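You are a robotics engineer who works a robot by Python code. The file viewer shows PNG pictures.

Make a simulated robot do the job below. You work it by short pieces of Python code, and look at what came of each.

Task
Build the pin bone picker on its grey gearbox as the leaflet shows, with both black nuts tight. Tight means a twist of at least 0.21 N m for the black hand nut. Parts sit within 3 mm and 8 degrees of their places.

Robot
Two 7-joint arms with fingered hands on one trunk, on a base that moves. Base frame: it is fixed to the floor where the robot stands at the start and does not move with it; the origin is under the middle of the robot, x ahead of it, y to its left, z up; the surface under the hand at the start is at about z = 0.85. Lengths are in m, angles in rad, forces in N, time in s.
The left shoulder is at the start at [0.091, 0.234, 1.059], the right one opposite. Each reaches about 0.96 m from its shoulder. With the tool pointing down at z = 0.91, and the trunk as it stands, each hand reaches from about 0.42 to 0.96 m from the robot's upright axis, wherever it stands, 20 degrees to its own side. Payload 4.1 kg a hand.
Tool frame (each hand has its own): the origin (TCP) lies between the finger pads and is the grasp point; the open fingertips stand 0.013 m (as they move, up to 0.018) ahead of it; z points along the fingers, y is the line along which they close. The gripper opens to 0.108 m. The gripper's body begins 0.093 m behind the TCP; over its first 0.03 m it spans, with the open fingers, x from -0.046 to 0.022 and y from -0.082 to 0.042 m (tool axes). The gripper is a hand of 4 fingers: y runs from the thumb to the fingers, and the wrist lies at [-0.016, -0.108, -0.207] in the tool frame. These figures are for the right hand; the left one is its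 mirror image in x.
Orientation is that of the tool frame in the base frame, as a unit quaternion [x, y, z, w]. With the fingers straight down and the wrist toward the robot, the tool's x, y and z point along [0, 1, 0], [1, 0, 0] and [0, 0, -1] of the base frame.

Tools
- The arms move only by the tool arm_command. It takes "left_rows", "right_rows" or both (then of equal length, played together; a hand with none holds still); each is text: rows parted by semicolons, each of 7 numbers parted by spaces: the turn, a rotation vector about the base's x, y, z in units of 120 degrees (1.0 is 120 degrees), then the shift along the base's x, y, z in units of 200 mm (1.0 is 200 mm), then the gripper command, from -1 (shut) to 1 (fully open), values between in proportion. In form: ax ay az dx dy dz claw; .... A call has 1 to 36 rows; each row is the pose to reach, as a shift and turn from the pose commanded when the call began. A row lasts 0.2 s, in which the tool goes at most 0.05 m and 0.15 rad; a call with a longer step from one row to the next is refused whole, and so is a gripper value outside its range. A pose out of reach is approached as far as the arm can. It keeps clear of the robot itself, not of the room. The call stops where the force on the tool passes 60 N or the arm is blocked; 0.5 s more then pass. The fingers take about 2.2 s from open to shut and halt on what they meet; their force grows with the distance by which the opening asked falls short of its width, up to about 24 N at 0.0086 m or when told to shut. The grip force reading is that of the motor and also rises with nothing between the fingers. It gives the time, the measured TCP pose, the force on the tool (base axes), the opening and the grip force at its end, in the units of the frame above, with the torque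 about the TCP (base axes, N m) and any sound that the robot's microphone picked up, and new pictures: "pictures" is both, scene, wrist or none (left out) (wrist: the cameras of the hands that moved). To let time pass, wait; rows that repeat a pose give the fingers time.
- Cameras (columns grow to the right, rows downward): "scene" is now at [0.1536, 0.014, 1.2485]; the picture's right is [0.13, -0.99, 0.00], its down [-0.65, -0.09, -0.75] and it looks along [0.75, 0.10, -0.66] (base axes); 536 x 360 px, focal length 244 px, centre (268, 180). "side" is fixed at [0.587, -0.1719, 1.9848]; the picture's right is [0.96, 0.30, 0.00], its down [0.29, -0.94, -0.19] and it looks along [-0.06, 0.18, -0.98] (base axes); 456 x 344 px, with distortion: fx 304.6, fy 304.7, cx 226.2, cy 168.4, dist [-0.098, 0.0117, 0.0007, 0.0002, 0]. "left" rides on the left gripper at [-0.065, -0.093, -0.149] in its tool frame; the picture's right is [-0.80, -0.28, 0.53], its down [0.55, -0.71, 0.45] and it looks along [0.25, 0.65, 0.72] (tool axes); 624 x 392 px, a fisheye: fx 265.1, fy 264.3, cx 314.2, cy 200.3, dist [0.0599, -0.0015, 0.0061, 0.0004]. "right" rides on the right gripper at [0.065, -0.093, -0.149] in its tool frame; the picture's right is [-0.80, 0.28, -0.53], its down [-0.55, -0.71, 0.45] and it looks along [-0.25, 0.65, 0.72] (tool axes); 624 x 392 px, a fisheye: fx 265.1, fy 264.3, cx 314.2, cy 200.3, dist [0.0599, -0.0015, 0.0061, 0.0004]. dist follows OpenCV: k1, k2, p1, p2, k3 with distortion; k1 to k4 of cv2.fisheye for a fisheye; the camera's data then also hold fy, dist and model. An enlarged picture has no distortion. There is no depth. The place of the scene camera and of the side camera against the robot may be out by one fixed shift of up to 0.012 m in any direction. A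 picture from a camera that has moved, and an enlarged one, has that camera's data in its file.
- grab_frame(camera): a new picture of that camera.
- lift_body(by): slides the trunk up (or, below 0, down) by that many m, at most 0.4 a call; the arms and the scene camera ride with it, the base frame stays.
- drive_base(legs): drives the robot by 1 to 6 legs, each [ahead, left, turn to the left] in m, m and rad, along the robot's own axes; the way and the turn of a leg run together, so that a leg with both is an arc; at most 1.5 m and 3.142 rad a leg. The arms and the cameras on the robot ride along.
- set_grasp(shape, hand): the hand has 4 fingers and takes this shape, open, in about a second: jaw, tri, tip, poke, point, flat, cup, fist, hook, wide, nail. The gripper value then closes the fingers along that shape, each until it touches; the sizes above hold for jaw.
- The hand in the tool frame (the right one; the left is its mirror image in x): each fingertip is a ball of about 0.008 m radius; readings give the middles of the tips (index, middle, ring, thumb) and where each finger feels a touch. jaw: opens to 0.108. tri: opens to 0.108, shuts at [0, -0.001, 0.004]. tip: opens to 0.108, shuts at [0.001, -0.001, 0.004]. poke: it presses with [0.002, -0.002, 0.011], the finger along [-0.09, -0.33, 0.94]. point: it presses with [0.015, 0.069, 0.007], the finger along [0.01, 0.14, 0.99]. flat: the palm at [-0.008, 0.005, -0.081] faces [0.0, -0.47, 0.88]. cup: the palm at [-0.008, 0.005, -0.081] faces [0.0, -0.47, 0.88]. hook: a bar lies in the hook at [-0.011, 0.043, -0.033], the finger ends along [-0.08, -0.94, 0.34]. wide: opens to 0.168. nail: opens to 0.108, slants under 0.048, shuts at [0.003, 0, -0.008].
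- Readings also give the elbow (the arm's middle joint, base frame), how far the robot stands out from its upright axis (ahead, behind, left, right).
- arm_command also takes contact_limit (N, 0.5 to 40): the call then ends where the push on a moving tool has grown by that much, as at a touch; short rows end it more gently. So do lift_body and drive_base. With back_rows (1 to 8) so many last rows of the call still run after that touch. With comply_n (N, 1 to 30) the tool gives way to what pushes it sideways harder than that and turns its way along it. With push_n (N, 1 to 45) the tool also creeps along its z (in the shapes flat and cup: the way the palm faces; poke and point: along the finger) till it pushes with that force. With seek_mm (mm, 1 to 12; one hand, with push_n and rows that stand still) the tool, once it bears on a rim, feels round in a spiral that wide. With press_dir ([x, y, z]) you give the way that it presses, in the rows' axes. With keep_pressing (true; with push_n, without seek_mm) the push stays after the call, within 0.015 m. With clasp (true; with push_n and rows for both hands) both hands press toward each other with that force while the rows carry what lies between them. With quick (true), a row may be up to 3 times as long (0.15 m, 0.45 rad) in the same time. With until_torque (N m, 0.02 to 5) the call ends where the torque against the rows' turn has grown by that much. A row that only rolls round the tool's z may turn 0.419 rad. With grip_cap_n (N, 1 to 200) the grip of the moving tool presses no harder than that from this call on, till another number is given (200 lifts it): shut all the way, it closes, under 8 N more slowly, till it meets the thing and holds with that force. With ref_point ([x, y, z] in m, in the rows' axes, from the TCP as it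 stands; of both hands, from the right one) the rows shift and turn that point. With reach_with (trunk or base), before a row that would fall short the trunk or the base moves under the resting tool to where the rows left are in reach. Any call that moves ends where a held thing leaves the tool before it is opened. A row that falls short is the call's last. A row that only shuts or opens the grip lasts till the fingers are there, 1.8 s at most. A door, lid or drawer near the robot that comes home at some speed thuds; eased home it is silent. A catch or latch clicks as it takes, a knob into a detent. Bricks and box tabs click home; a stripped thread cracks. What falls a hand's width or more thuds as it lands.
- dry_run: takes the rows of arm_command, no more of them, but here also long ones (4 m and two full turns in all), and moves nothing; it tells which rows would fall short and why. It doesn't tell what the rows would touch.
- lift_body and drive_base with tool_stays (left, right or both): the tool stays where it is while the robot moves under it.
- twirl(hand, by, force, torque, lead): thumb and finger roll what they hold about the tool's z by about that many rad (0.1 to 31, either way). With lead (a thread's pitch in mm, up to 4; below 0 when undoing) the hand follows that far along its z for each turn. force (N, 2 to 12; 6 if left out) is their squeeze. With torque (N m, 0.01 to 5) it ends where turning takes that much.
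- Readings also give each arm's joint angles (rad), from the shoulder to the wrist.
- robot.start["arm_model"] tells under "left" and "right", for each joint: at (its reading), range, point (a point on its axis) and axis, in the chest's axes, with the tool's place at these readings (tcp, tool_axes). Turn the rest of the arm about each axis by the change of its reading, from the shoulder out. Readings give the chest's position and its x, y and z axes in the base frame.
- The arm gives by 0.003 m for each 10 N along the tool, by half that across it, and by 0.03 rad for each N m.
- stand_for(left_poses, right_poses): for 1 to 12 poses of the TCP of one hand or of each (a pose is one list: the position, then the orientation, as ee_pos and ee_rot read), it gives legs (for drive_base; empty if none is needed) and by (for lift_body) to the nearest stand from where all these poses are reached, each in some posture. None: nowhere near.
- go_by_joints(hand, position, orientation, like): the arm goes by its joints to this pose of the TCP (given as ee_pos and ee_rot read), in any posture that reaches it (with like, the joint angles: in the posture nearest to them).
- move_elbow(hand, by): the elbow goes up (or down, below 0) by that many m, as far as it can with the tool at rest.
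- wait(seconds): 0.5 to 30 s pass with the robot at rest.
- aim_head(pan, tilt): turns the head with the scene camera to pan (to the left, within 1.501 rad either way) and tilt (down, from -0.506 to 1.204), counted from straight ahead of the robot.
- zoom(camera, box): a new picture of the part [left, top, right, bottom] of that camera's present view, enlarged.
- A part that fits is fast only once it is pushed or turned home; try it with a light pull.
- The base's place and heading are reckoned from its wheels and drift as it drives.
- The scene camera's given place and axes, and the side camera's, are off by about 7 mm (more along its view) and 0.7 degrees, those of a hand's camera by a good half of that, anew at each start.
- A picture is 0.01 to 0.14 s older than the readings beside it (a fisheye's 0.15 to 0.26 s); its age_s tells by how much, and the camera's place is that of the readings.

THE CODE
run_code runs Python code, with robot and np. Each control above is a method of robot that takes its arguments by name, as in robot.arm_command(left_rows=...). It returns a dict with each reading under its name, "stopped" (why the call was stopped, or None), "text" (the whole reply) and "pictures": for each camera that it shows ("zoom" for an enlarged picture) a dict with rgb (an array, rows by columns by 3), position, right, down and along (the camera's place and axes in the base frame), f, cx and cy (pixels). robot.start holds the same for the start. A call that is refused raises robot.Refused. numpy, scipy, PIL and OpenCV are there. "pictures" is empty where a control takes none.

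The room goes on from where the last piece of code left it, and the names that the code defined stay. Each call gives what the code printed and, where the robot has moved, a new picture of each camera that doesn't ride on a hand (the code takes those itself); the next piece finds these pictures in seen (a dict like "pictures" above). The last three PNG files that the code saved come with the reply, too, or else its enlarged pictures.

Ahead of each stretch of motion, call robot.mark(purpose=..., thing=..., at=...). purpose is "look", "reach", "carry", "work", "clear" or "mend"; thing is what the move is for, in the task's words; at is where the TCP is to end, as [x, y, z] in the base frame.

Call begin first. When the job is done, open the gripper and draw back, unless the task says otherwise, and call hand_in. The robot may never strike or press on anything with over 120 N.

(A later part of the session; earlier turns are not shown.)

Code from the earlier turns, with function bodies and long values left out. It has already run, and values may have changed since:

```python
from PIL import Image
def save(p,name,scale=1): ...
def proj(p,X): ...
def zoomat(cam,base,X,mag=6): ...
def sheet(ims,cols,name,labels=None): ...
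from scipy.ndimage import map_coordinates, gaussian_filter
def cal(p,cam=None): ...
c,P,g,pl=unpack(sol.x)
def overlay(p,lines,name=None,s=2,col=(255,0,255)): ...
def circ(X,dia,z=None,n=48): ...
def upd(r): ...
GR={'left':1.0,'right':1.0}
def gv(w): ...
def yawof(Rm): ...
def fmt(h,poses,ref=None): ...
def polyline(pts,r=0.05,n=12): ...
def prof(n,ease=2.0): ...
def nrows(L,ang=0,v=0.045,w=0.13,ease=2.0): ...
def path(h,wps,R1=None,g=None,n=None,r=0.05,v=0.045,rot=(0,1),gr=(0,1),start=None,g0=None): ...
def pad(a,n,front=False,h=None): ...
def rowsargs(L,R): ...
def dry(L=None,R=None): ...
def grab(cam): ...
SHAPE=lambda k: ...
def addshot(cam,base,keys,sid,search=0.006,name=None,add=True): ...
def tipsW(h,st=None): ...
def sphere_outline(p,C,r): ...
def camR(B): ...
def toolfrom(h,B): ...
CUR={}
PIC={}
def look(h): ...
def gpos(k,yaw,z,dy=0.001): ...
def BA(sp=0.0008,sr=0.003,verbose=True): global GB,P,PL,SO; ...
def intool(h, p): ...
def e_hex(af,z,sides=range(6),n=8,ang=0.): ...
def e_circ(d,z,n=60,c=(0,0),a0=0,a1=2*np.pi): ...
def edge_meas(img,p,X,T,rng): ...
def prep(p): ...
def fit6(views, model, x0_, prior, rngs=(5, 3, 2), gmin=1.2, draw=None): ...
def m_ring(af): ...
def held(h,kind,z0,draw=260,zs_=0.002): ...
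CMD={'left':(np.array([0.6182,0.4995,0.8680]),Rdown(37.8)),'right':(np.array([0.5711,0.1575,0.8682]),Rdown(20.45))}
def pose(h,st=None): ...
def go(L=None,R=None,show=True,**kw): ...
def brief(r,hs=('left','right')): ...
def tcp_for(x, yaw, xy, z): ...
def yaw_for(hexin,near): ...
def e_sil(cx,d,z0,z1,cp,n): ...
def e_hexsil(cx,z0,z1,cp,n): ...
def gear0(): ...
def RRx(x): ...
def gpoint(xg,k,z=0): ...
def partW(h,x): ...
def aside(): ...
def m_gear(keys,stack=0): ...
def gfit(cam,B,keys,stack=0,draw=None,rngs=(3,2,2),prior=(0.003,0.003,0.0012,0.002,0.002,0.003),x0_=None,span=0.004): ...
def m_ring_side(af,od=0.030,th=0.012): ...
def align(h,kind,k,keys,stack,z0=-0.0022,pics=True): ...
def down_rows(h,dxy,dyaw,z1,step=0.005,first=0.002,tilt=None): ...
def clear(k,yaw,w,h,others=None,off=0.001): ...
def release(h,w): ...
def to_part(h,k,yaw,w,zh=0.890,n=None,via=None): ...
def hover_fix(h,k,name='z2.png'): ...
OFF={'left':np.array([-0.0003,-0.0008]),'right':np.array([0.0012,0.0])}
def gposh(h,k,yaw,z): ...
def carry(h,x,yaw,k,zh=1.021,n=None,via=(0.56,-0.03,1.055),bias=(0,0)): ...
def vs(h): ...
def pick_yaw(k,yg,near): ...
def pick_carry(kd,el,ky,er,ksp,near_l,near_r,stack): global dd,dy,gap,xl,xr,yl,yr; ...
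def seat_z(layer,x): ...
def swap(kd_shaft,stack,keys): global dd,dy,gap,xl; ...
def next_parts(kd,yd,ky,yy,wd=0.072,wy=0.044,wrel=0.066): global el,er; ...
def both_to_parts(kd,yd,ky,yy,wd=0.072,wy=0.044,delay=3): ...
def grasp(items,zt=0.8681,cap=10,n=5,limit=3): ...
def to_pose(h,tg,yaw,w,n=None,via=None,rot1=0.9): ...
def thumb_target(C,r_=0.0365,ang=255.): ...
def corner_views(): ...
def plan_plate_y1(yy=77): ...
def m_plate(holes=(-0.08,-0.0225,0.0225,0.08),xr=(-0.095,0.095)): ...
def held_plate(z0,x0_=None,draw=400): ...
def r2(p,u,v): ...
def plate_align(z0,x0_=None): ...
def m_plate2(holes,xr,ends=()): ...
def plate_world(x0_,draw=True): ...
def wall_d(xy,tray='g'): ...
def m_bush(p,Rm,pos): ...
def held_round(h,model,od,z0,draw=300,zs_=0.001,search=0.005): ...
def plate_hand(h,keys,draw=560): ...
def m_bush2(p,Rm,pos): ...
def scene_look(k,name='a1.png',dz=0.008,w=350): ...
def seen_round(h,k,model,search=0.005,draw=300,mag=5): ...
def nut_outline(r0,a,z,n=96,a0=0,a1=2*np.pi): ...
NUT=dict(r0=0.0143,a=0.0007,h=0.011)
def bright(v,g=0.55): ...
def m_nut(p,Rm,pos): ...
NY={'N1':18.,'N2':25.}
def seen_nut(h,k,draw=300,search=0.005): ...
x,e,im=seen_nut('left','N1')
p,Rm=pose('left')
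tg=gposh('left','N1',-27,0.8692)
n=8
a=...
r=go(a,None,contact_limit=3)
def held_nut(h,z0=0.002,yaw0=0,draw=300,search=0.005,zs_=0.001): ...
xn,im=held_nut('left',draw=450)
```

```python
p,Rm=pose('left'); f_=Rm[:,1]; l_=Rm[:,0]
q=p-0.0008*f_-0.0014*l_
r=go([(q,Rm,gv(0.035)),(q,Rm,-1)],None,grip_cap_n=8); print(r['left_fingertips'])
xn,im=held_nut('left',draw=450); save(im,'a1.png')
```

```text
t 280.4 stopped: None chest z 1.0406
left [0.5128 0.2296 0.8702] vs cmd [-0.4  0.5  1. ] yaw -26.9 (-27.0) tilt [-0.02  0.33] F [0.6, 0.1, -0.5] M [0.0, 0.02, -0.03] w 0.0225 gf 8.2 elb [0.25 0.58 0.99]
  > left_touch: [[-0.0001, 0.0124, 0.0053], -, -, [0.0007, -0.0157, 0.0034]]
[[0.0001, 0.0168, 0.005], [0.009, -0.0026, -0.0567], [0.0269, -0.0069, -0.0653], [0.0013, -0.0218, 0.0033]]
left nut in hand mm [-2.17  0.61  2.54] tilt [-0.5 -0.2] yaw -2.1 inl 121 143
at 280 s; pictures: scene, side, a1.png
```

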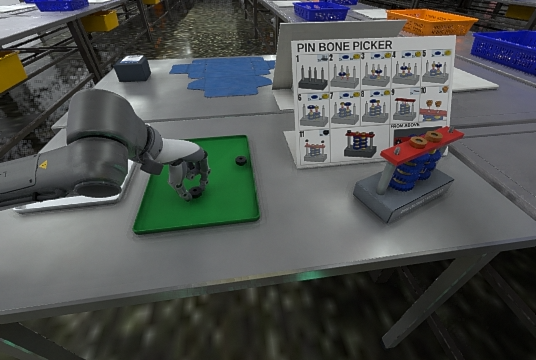

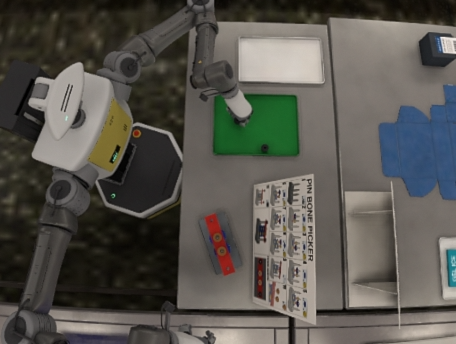

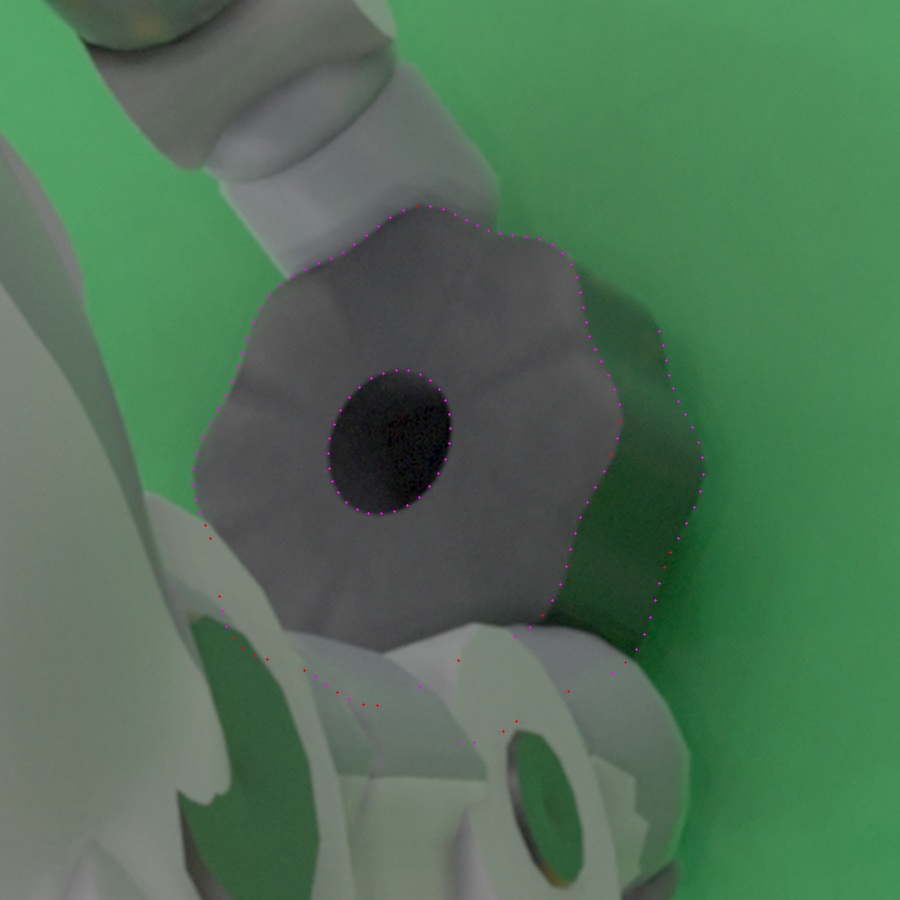

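```python
p=pose('left')[0]
tg=tcp_for(xn,20,P['T1'],1.023); tg[:2]+=[-0.0011,-0.0003]
a=path('left',[p+[0.003,-0.003,0.10],(0.535,0.02,1.055),tg+[0,0,0.035],tg],20,r=[0.06,0.10,0.03],rot=(0.25,0.88),n=18)
r=dry(a)
if 'every row' in r['text']:
    robot.mark(purpose='carry',thing='black hand nut',at=[float(v) for v in np.r_[tg[:2],1.014]])
    r=go(a,None); print(r['left_fingertips'])
    xn,im=held_nut('left',draw=450); save(im,'a2.png')
    C,M=partW('left',xn); print(C)
    pc=grab('scene'); v=bright(cal(zoomat('scene',cal(pc),P['T1']+[0,0,0.01],6)),0.7)
    im2=overlay(v,[circ(P['T1'],0.0059),circ(P['T1'],0.0094,0.990),circ(C,0.0086,C[2]+0.001),circ(C,0.030)],s=4)
    uv=(proj(v,P['T1']+[0,0,0.008])[0]*4).astype(int); save(im2[uv[1]-380:uv[1]+380,uv[0]-380:uv[0]+380],'a1.png')
    save(bright(zoomat('left',cal(PIC['left']),P['T1'],3),0.7),'a3.png',1.4)
```

```text
every row is in reach
left fingertips at the last pose, as now bent (base frame): [[0.556, -0.158, 1.018], [0.534, -0.156, 1.079], [0.524, -0.141, 1.088], [0.519, -0.17, 1.02]]
t 284.6 stopped: None chest z 1.0426
left [ 0.5389 -0.163   1.0224] vs cmd [-1.9  0.7 -0.6] yaw 20.1 (20.0) tilt [-0.25  0.1 ] F [0.5, 0.6, 0.8] M [-0.01, -0.02, 0.02] w 0.0225 gf 7.4 elb [0.42 0.16 1.26]
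  > left_touch: [[-0.0001, 0.012, 0.0036], -, -, [0.0004, -0.0151, 0.0032]]
[[-0.0003, 0.017, 0.0035], [0.0091, -0.002, -0.0638], [0.0268, -0.0055, -0.0701], [0.0005, -0.0217, 0.0034]]
left nut in hand mm [-1.61  0.88  2.26] tilt [-0.3  0.1] yaw -1.3 inl 129 150
[ 0.5371 -0.1627  1.0246]
at 285 s; pictures: scene, side, a2.png, a1.png, a3.png
```

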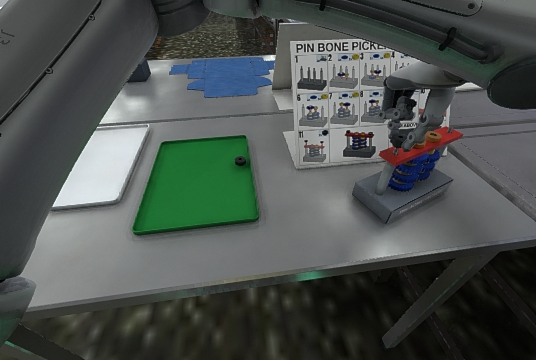

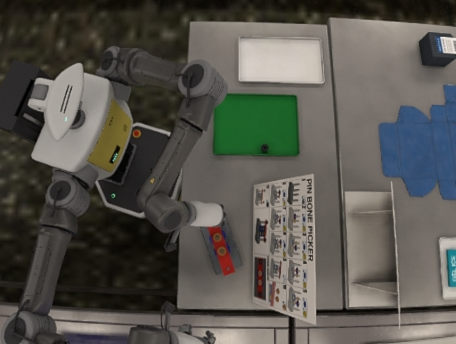

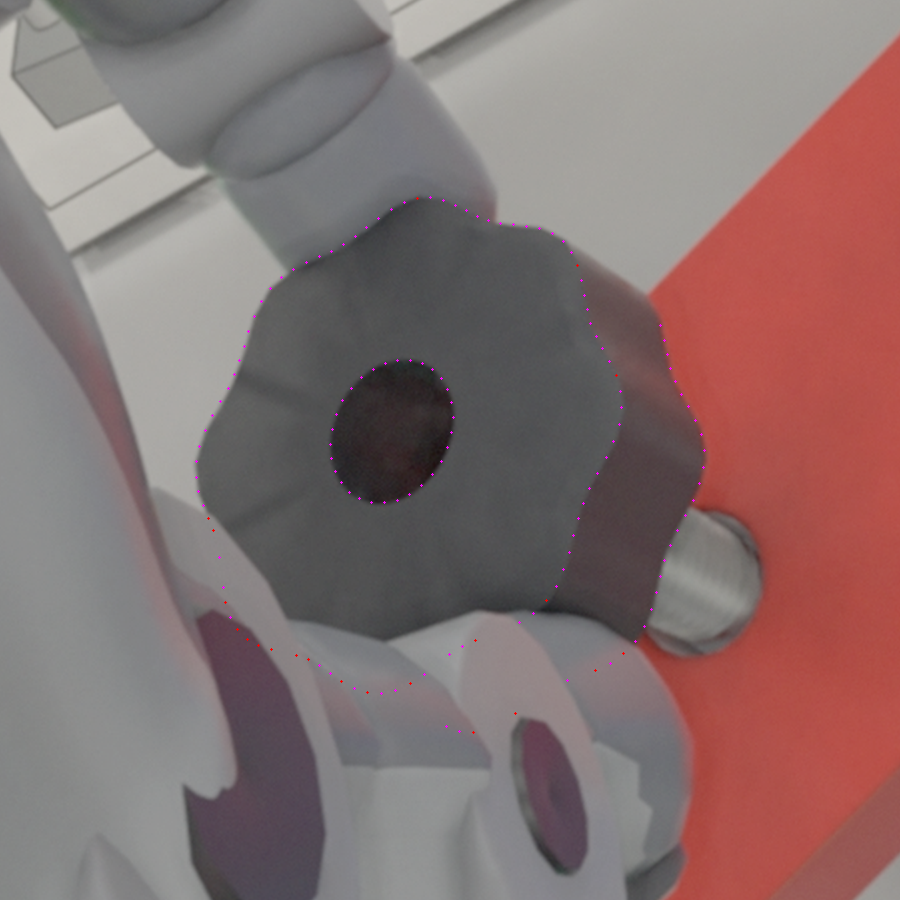

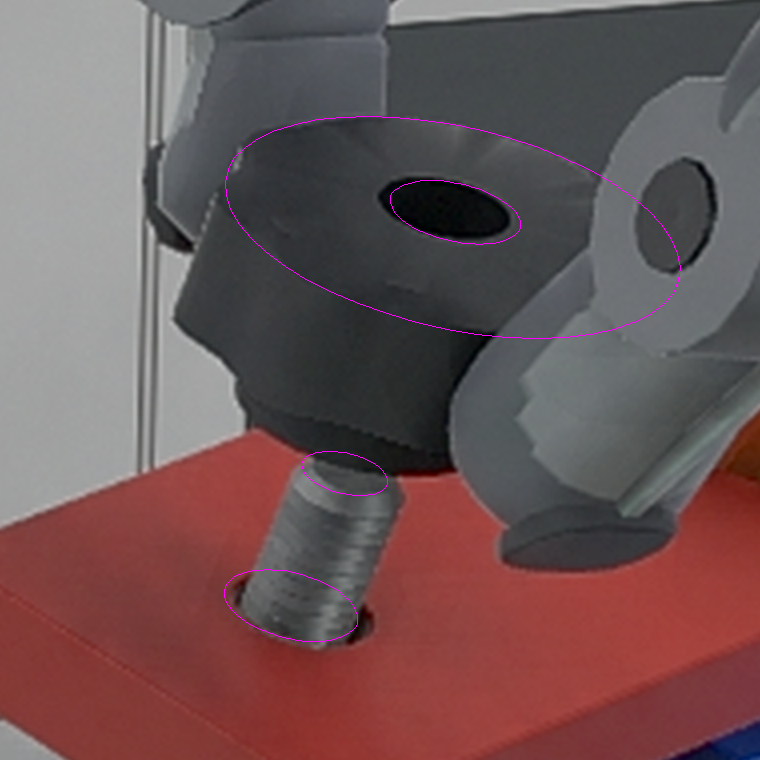

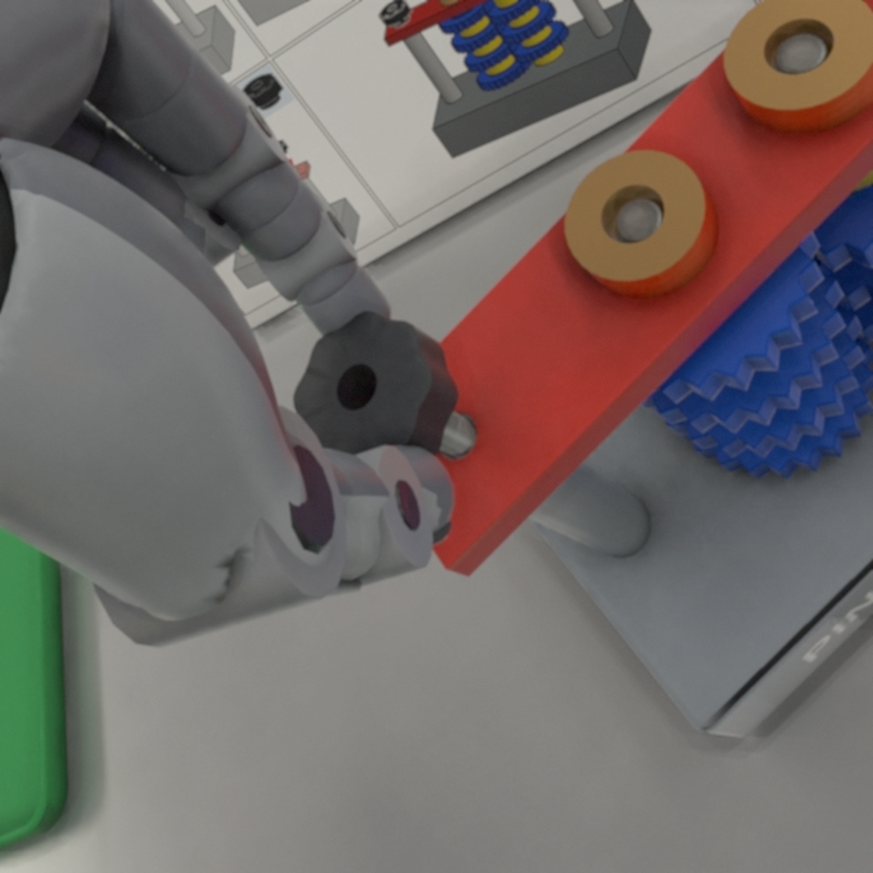

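```python
def m_thread(p,Rm,pos):   # origin at the thread's top
    cp=Rm.T@(p['position']-pos); a0=np.arctan2(cp[1],cp[0])
    if p['cam']=='scene': a=[e_sil(0,0.008,-0.002,-0.011,cp,14),e_circ(0.008,-0.0012,14,(0,0),a0-1.2,a0+1.2)]
    else: a=[e_sil(0,0.008,-0.007,-0.012,cp,14)]
    return np.vstack([i[0] for i in a]),np.vstack([i[1] for i in a])
def m_nut_s(p,Rm,pos):
    cp=Rm.T@(p['position']-pos); a0=np.arctan2(cp[1],cp[0])
    a=[e_circ(0.0086,0.001,40),nut_outline(NUT['r0'],NUT['a'],0),nut_outline(NUT['r0'],NUT['a'],-NUT['h'],36,a0-1.4,a0+1.4)]
    return np.vstack([i[0] for i in a]),np.vstack([i[1] for i in a])
def nut_offset(h,k,xn):
    C,M=partW(h,xn); yw=np.arctan2(M[1,0],M[0,0]); pc=grab('scene')
    v=bright(cal(zoomat('scene',cal(pc),P[k]+[0,0,0.01],6)),0.6); v['cam']='scene'
    xs,ni,nd,p1=fit6([v],m_nut_s,np.r_[C+[0.0004,0.0004,-0.0008],0,0,yw],[0.002,0.002,0.001,0.01,0.01,0.05],rngs=(4,3,2),gmin=0.6,draw=170)
    xt,ni2,nd2,p2=fit6([v],m_thread,np.r_[P[k],0,0,0],[0.001,0.001,0.0003,1e-4,1e-4,1e-4],rngs=(2,2),gmin=0.6,draw=170)
    d=(P[k]-v['position'])[:2]; d/=np.linalg.norm(d); u1=np.array([-d[1],d[0]]); o1=(xs[:2]-xt[:2])@u1
    w=cal(zoomat(h,cal(PIC[h]),P[k]+[0,0,0.005],6)); w['cam']=h
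    best=None
    d=(P[k]-w['position'])[:2]; d/=np.linalg.norm(d); u2=np.array([-d[1],d[0]])
    for s in np.arange(-0.003,0.0031,0.001):
        xh,n3,nd3,p3=fit6([w],m_thread,np.r_[P[k]+np.r_[u2*s+[-0.001,-0.001],0.0012],0,0,0],[0.001,0.001,0.0003,1e-4,1e-4,1e-4],rngs=(4,3,2),gmin=0.6,draw=170)
        if best is None or n3>best[1]: best=(xh,n3,nd3,p3)
    xh,n3,nd3,p3=best; o2=(C[:2]-xh[:2])@u2
    off=np.linalg.solve(np.stack([u1,u2]),[o1,o2])
    print('scene nut',xs[:3],np.degrees(xs[3:5]).round(1),ni,nd,'thread',((xt[:3]-P[k])*1000).round(1),ni2,nd2,'lateral',round(o1*1000,2),u1.round(2))
    print('hand thread',((xh[:3]-P[k])*1000).round(1),n3,nd3,'lateral',round(o2*1000,2),u2.round(2),'=> nut - thread mm',(off*1000).round(2))
    sheet([np.array(Image.fromarray(i[0]).resize((560,560),Image.LANCZOS)) for i in(p1,p2,p3)],2,'b3.png')
    return off
off=nut_offset('left','T1',xn)
```

```text
scene nut [ 0.5393 -0.1629  1.0237] [-0.8  0.1] 136 158 thread [ 0.2 -0.7 -0.1] 41 42 lateral 1.04 [0.41 0.91]
hand thread [-2.   0.1  1.2] 25 26 lateral 0.88 [-0.83  0.55] => nut - thread mm [-0.23  1.24]
at 285 s; pictures: b3.png
```

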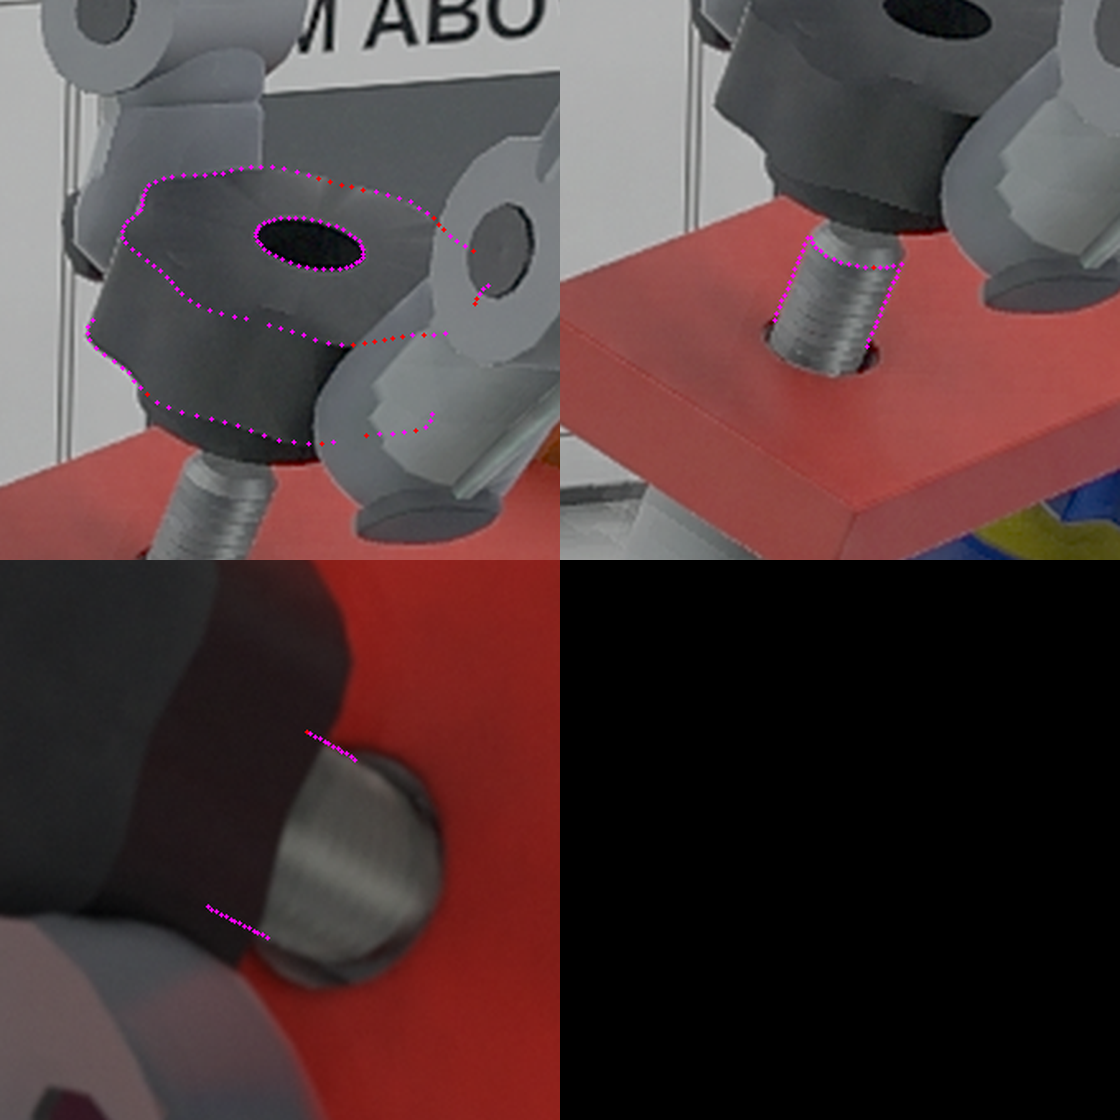

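```python
p,Rm=pose('left'); xy=p[:2]+[-0.0003,-0.0011]
zs=[1.021,1.019]+list(np.arange(1.018,1.0075,-0.001))
a=[(np.r_[xy,z],Rm,-1) for z in zs]
r=go(a,None,contact_limit=2); print(r['left_fingertips'],CMD['left'][0])
xn,im=held_nut('left',draw=450); save(im,'a2.png')
def nut_scene(k,zg,yaw=None,name='a1.png',w=380):
    pc=grab('scene'); v=bright(cal(zoomat('scene',cal(pc),P[k]+[0,0,0.004],6)),0.6); v['cam']='scene'
    img=np.stack([gaussian_filter(v['rgb'][...,c].astype(float),1.2) for c in range(3)],-1); gy,gx=np.gradient(img,axis=(0,1))
    best=None; X0=np.r_[P[k][:2],zg]
    D=np.array([[a*0.41,a*0.91,c] for a in np.arange(-0.002,0.00201,0.0002) for c in np.arange(-0.006,0.00601,0.0002)])
    for yw in (np.arange(0,45,5) if yaw is None else [yaw]):
        Rz=RRx(np.r_[0,0,0,0,0,np.radians(yw)]); X,T=m_nut_s(v,Rz,X0); X=X@Rz.T+X0; T=T@Rz.T; uv=proj(v,X); t=proj(v,X+T*1e-4)-uv; t/=np.linalg.norm(t,axis=1)[:,None]
        U=np.rint(proj(v,(X[None]+D[:,None]).reshape(-1,3))).astype(int); U[:,0]=np.clip(U[:,0],0,img.shape[1]-1); U[:,1]=np.clip(U[:,1],0,img.shape[0]-1); tt=np.tile(t,(len(D),1))
        gn=np.linalg.norm(gx[U[:,1],U[:,0]]*tt[:,1:2]-gy[U[:,1],U[:,0]]*tt[:,0:1],axis=1); s=np.tanh(gn/4).reshape(len(D),-1).sum(1)
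        if best is None or s.max()>best[0]: best=(s.max(),D[s.argmax()],yw)
    xs,ni,nd,p1=fit6([v],m_nut_s,np.r_[X0+best[1],0,0,np.radians(best[2])],[0.0004,0.0006,0.002,0.02,0.02,0.1],rngs=(3,2,2),gmin=0.6,draw=190)
    print(k,'scene: nut top z %.4f'%xs[2],'xy vs post',((xs[:2]-P[k][:2])*1000).round(1),'tilt',np.degrees(xs[3:5]).round(1),'hollow yaw',(np.degrees(xs[5])%45).round(1),'inl',ni,nd)
    im=overlay(v,[circ(xs[:3],0.0086,xs[2]+0.001)],s=4); uv=(proj(v,P[k]+[0,0,0.003])[0]*4).astype(int)
    save(im[max(0,uv[1]-w):uv[1]+w,max(0,uv[0]-w):uv[0]+w],name); return xs
xs=nut_scene('T1',CUR['left'][0][2]+0.001)
```

```text
t 287.6 stopped: stopped in row 13 (left hand): the force on the tool changed by as much as was asked; the commanded pose now lies on the row's line, as far along as the tool got chest z 1.0425
left [ 0.5403 -0.1649  1.0105] vs cmd [-0.2 -0.1  0. ] yaw 20.0 (20.0) tilt [-0.18  0.04] F [-0.1, 0.1, -1.1] M [0.03, -0.01, -0.01] w 0.022 gf 8.0 elb [0.42 0.16 1.25]
  > left_touch: [[0.0, 0.0131, 0.0043], -, -, [0.002, -0.0142, 0.003]]
[[-0.0002, 0.0175, 0.0053], [0.0091, -0.002, -0.0638], [0.0268, -0.0055, -0.0701], [0.0005, -0.0217, 0.0034]] [ 0.5405 -0.1648  1.0105]
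left nut in hand mm [-1.41  1.17  1.92] tilt [ 0.  -0.5] yaw -1.0 inl 120 144
T1 scene: nut top z 1.0111 xy vs post [-0.1 -0.5] tilt [-0.2 -0.4] hollow yaw 19.2 inl 129 160
at 288 s; pictures: scene, side, a2.png, a1.png
```

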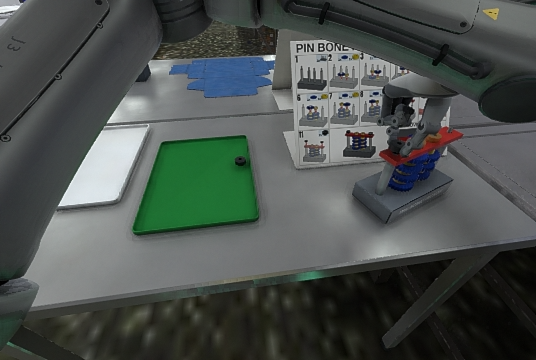

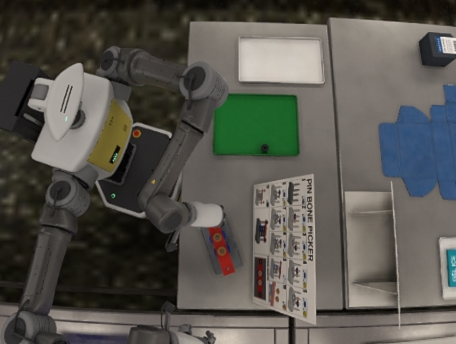

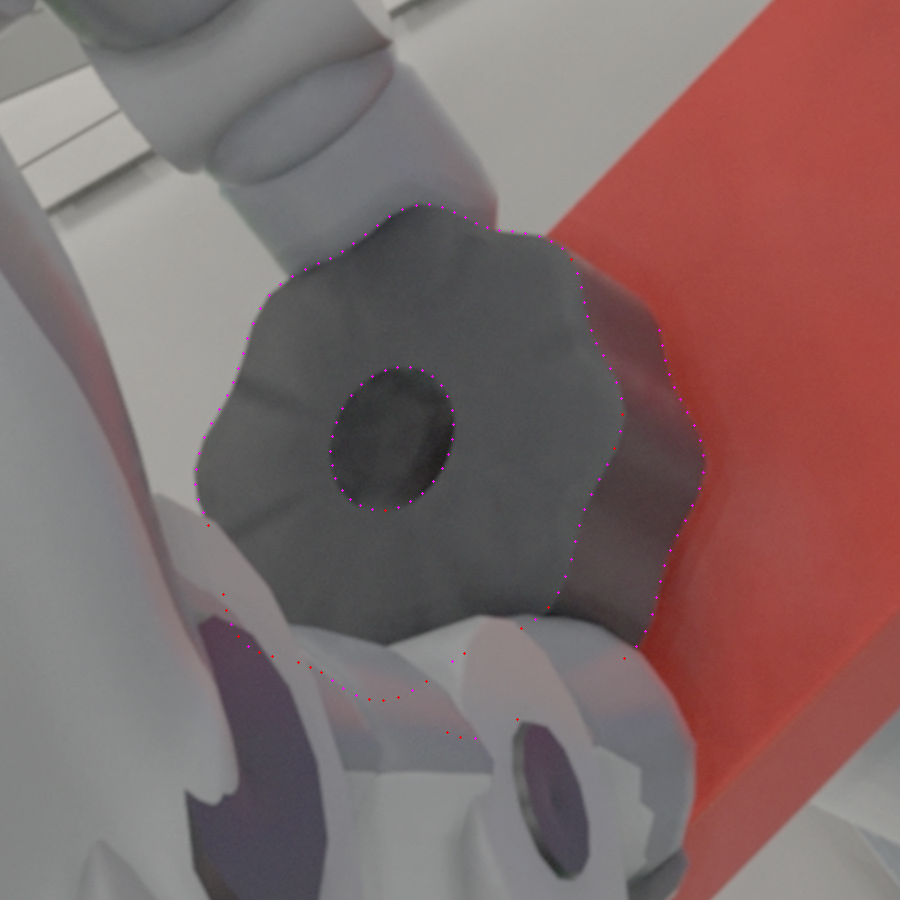

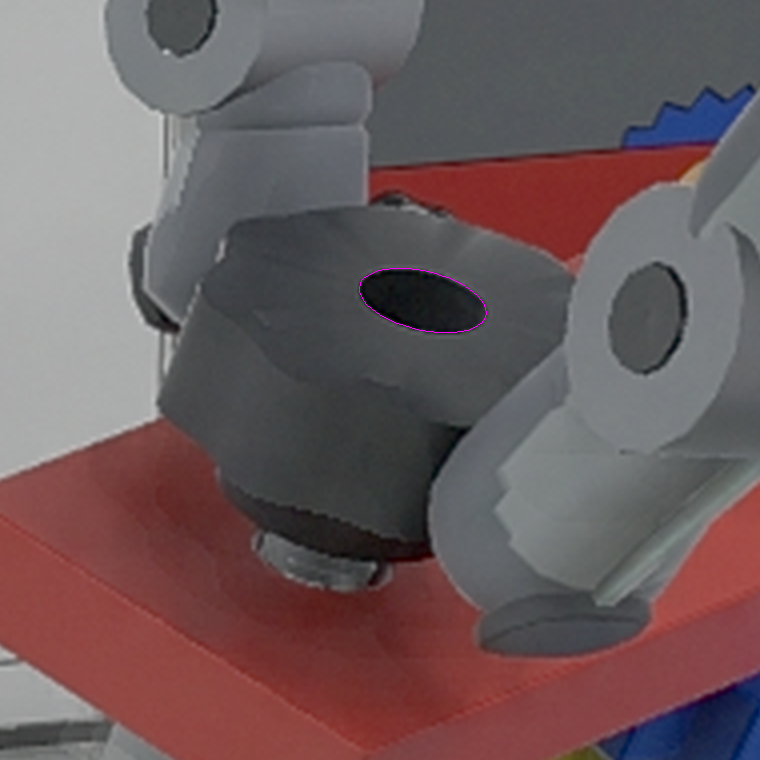

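```python
robot.mark(purpose='work',thing='black hand nut',at=[float(v) for v in np.r_[pose('left')[0][:2],1.0055]])
r=upd(robot.twirl(hand='left',by=6.3,force=6,torque=0.28,lead=1.25)); look('left'); print(r['text'])
xs=nut_scene('T1',1.009)
xn,im=held_nut('left',yaw0=np.arange(0,45,5),draw=450); save(im,'a2.png')
```

```text
time_s: 307.4
left_ee_pos: [0.5365, -0.1642, 1.0094]
left_ee_rot: [0.818, -0.575, 0.0, 0.003]
left_force: [0.4, -0.3, 0.4]
left_mean force: [0.24, 0.2, 0.06]
left_moment: [0.01, 0.02, 0.01]
left_width: 0.03
left_grasp_force: 0.1
left_shape: tip
left_fingertips: [[-0.0002, 0.0232, 0.0052], [0.0086, -0.0041, -0.0513], [0.027, -0.0081, -0.0596], [0.0018, -0.0237, 0.0032]]
left_joint angles: [1.679, 0.117, -0.686, 1.07, 2.033, -1.972, -1.244]
left_elbow: [0.4582, 0.1267, 1.1008]
right_ee_pos: [0.5996, -0.4817, 1.0585]
right_ee_rot: [0.775, 0.632, 0.0, -0.001]
right_force: [-0.2, -0.4, -0.3]
right_mean force: [-0.04, -0.1, -0.01]
right_moment: [-0.03, 0.0, -0.02]
right_width: 0.0408
right_grasp_force: 0.1
right_shape: tri
right_fingertips: [[0.0108, 0.028, 0.0041], [-0.009, 0.0282, 0.0055], [-0.0272, -0.0081, -0.0604], [-0.0023, -0.0288, 0.0033]]
right_joint angles: [1.7, 1.71, -1.377, 1.562, -1.525, 1.246, -2.683]
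right_elbow: [0.1819, -0.5812, 1.191]
trunk travel left (down, up): [-0.549, 0.391]
robot x, y, heading: [0.0005, -0.0039, 0.002]
stands out: [0.698, 0.289, 0.312, 0.657]
chest position: [0.0054, -0.0026, 1.0406]
chest axes: [[1.0, 0.0, -0.0041], [0.0, 1.0, 0.0027], [0.0041, -0.0027, 1.0]]
head pan, tilt: [0.133, 0.714]
fingers rolled: 6.283
strokes: 3
T1 scene: nut top z 1.0098 xy vs post [ 0.  -0.5] tilt [ 0.1 -0.7] hollow yaw 23.5 inl 136 163
left nut in hand mm [-0.9  -0.31  1.95] tilt [-0.4  0.2] yaw 2.8 inl 124 158
at 307 s; pictures: scene, side, a1.png, a2.png
```

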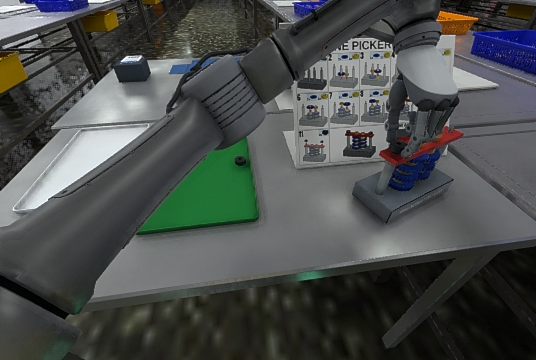

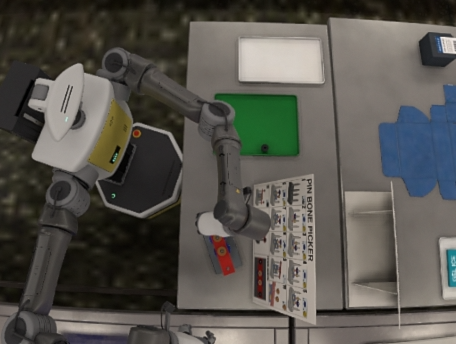

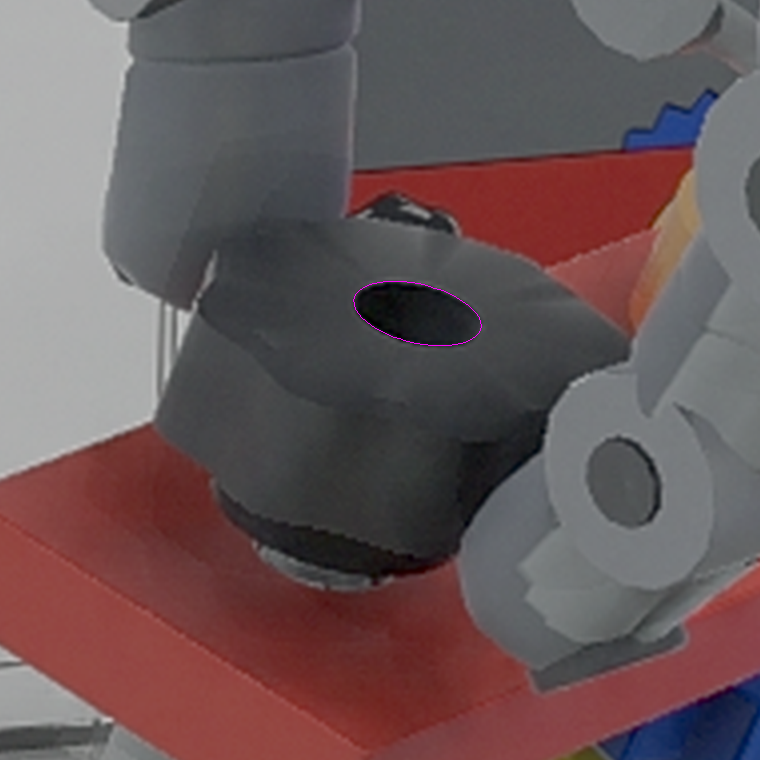

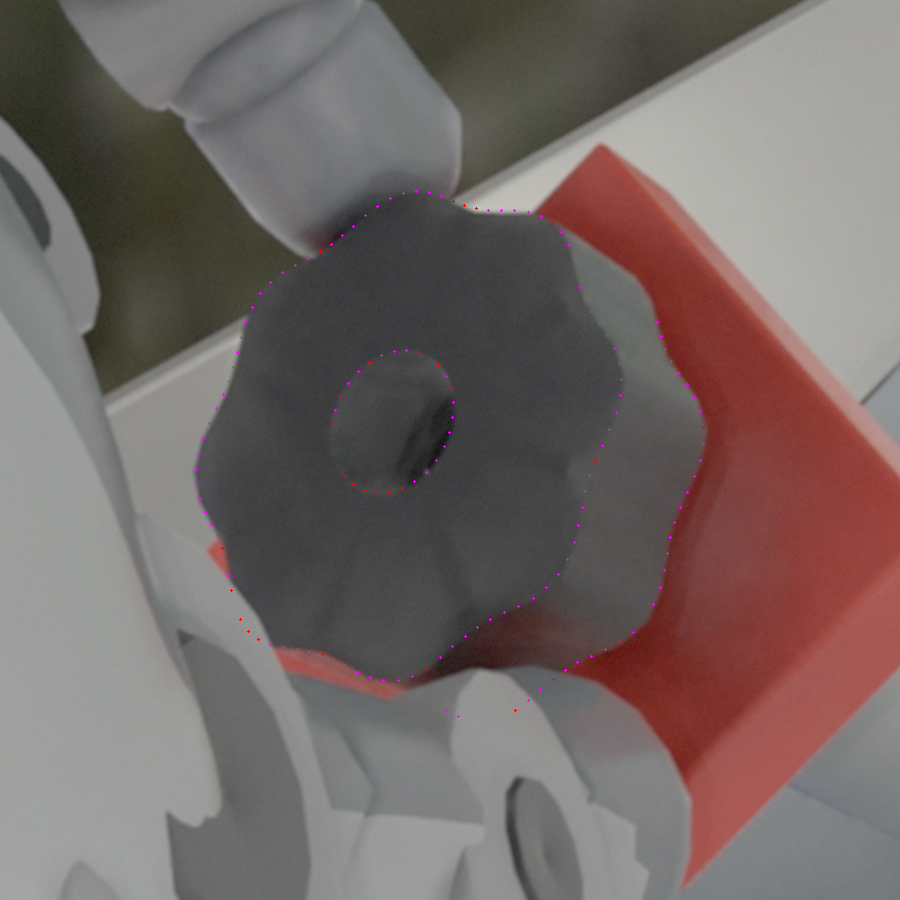

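```python
r=upd(robot.twirl(hand='left',by=25,force=8,torque=0.30,lead=1.25)); look('left')
print('\n'.join(l for l in r['text'].split('\n') if not l.startswith('right_')))
xs=nut_scene('T1',1.0065)
xn,im=held_nut('left',yaw0=np.arange(0,45,5),draw=450); save(im,'a2.png')
ps=grab('side'); v=cal(zoomat('side',cal(ps),(P['SA']+P['SB'])/2,4))
overlay(v,[circ(P['SA'],0.028,1.0),circ(P['SB'],0.028,1.0),circ(P['T2'],0.008)],'a3.png',s=2)
```

```text
time_s: 369.5
left_ee_pos: [0.5379, -0.1661, 1.0067]
left_ee_rot: [0.818, -0.575, 0.003, 0.014]
left_force: [-0.2, 0.5, -0.9]
left_mean force: [-0.12, 0.54, 0.02]
left_moment: [0.01, 0.01, -0.01]
left_width: 0.0337
left_grasp_force: 0.1
left_shape: tip
left_fingertips: [[-0.0007, 0.0239, 0.003], [0.0088, -0.0041, -0.0522], [0.027, -0.0081, -0.0596], [0.0012, -0.0246, 0.0031]]
left_joint angles: [1.646, 0.101, -0.641, 1.087, 1.993, -1.981, -1.241]
left_elbow: [0.4593, 0.1276, 1.0884]
trunk travel left (down, up): [-0.548, 0.392]
robot x, y, heading: [0.0005, -0.0039, 0.002]
stands out: [0.699, 0.289, 0.313, 0.658]
chest position: [0.0028, -0.0013, 1.0431]
chest axes: [[1.0, 0.0, -0.0041], [0.0, 1.0, 0.0026], [0.0041, -0.0026, 1.0]]
head pan, tilt: [0.133, 0.714]
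fingers rolled: 15.708
strokes: 6
T1 scene: nut top z 1.0068 xy vs post [-0.2 -0.4] tilt [ 0.2 -0.3] hollow yaw 25.5 inl 142 168
left nut in hand mm [-0.56 -1.56  1.21] tilt [-1.6  0.7] yaw 5.3 inl 128 161
at 370 s; pictures: scene, side, a1.png, a2.png, a3.png
```

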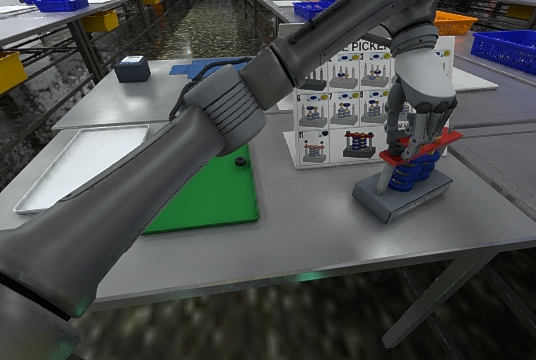

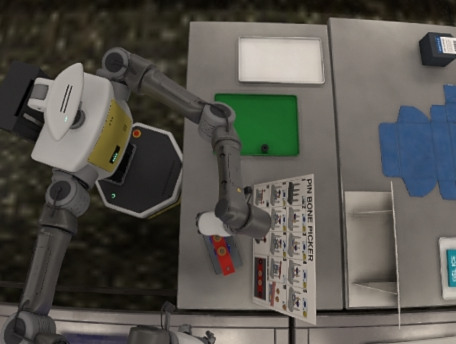

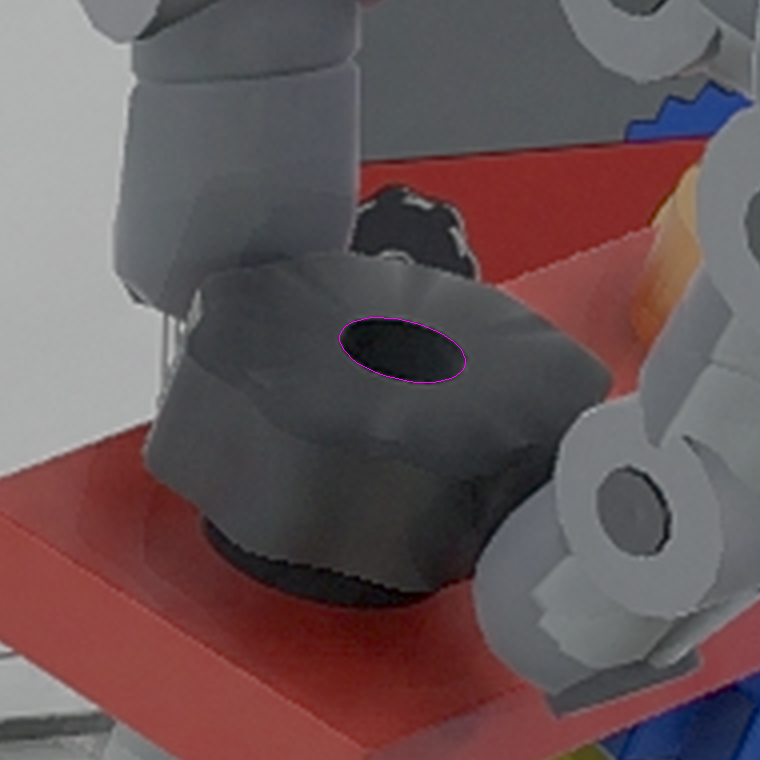

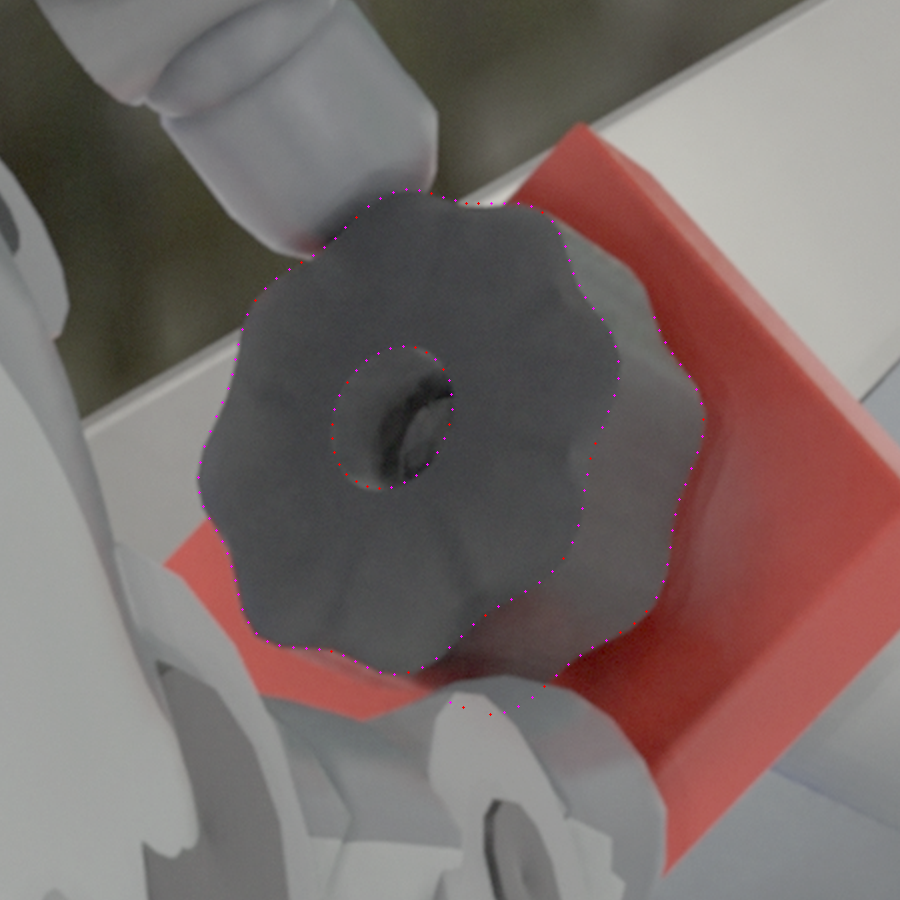

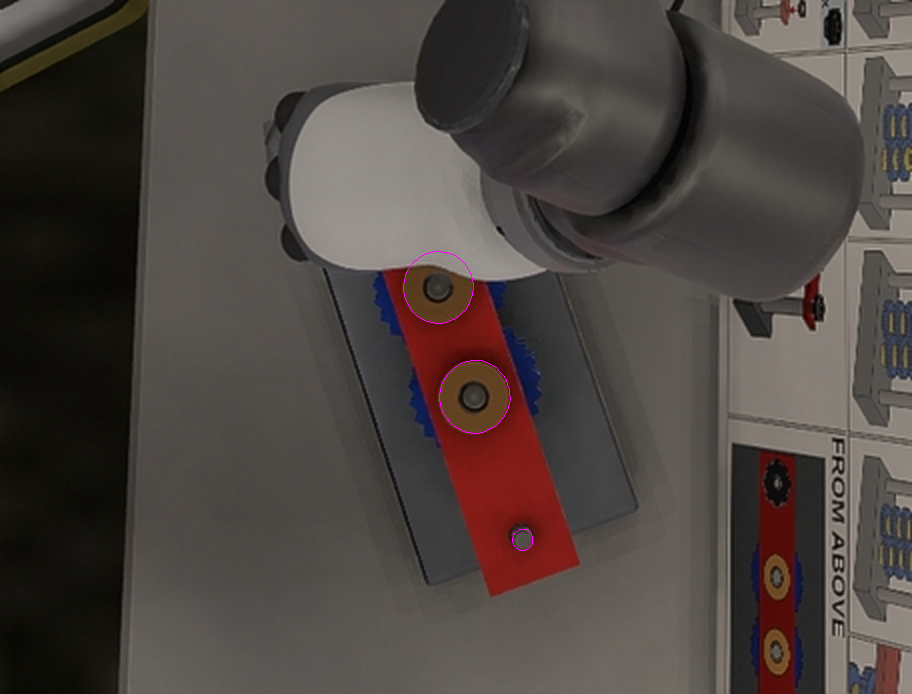

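```python
print(r['stopped'])
r=upd(robot.twirl(hand='left',by=8,force=8,torque=0.30,lead=1.25)); look('left')
print(r['stopped']); print('\n'.join(l for l in r['text'].split('\n') if not l.startswith('right_')))
print('yaw',yawof(CUR['left'][1]))
xs=nut_scene('T1',1.006)
xn,im=held_nut('left',yaw0=np.arange(0,45,5),draw=450); save(im,'a2.png')
ps=grab('side'); v=cal(zoomat('side',cal(ps),(P['SA']+P['SB'])/2,4))
overlay(v,[circ(P['SA'],0.028,1.0),circ(P['SB'],0.028,1.0),circ(P['T2'],0.008)],'a3.png',s=2)
```

```text
None
the grip shut on nothing
time_s: 412.6
left_ee_pos: [0.56, -0.1638, 1.0038]
left_ee_rot: [0.984, 0.176, 0.005, 0.01]
left_force: [10.7, 5.1, 0.4]
left_mean force: [6.9, 1.93, 0.06]
left_moment: [0.01, -0.03, -0.02]
left_width: 0.0056
left_grasp_force: 0.1
left_shape: tip
left_fingertips: [[-0.0036, -0.0014, 0.0023], [0.0094, -0.0035, -0.0629], [0.027, -0.0031, -0.0714], [-0.0011, -0.0132, 0.0006]]
left_joint angles: [1.58, 0.482, -0.967, 1.834, 1.4, -1.257, 0.48]
left_elbow: [0.4721, 0.269, 1.0968]
trunk travel left (down, up): [-0.55, 0.39]
robot x, y, heading: [0.0005, -0.0038, 0.002]
stands out: [0.665, 0.289, 0.332, 0.657]
chest position: [0.0053, -0.0018, 1.0441]
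chest axes: [[1.0, 0.0003, -0.0055], [-0.0003, 1.0, 0.0015], [0.0055, -0.0015, 1.0]]
head pan, tilt: [0.133, 0.714]
fingers rolled: 4.259
strokes: 4
stopped: the grip shut on nothing
yaw -69.46930263378223
T1 scene: nut top z 1.0060 xy vs post [-0.4 -0.5] tilt [ 0.1 -0.1] hollow yaw 9.4 inl 141 172
left nut in hand mm [1.74 5.45 0.56] tilt [0.3 1.9] yaw 34.6 inl 66 132
at 413 s; pictures: scene, side, a1.png, a2.png, a3.png
```

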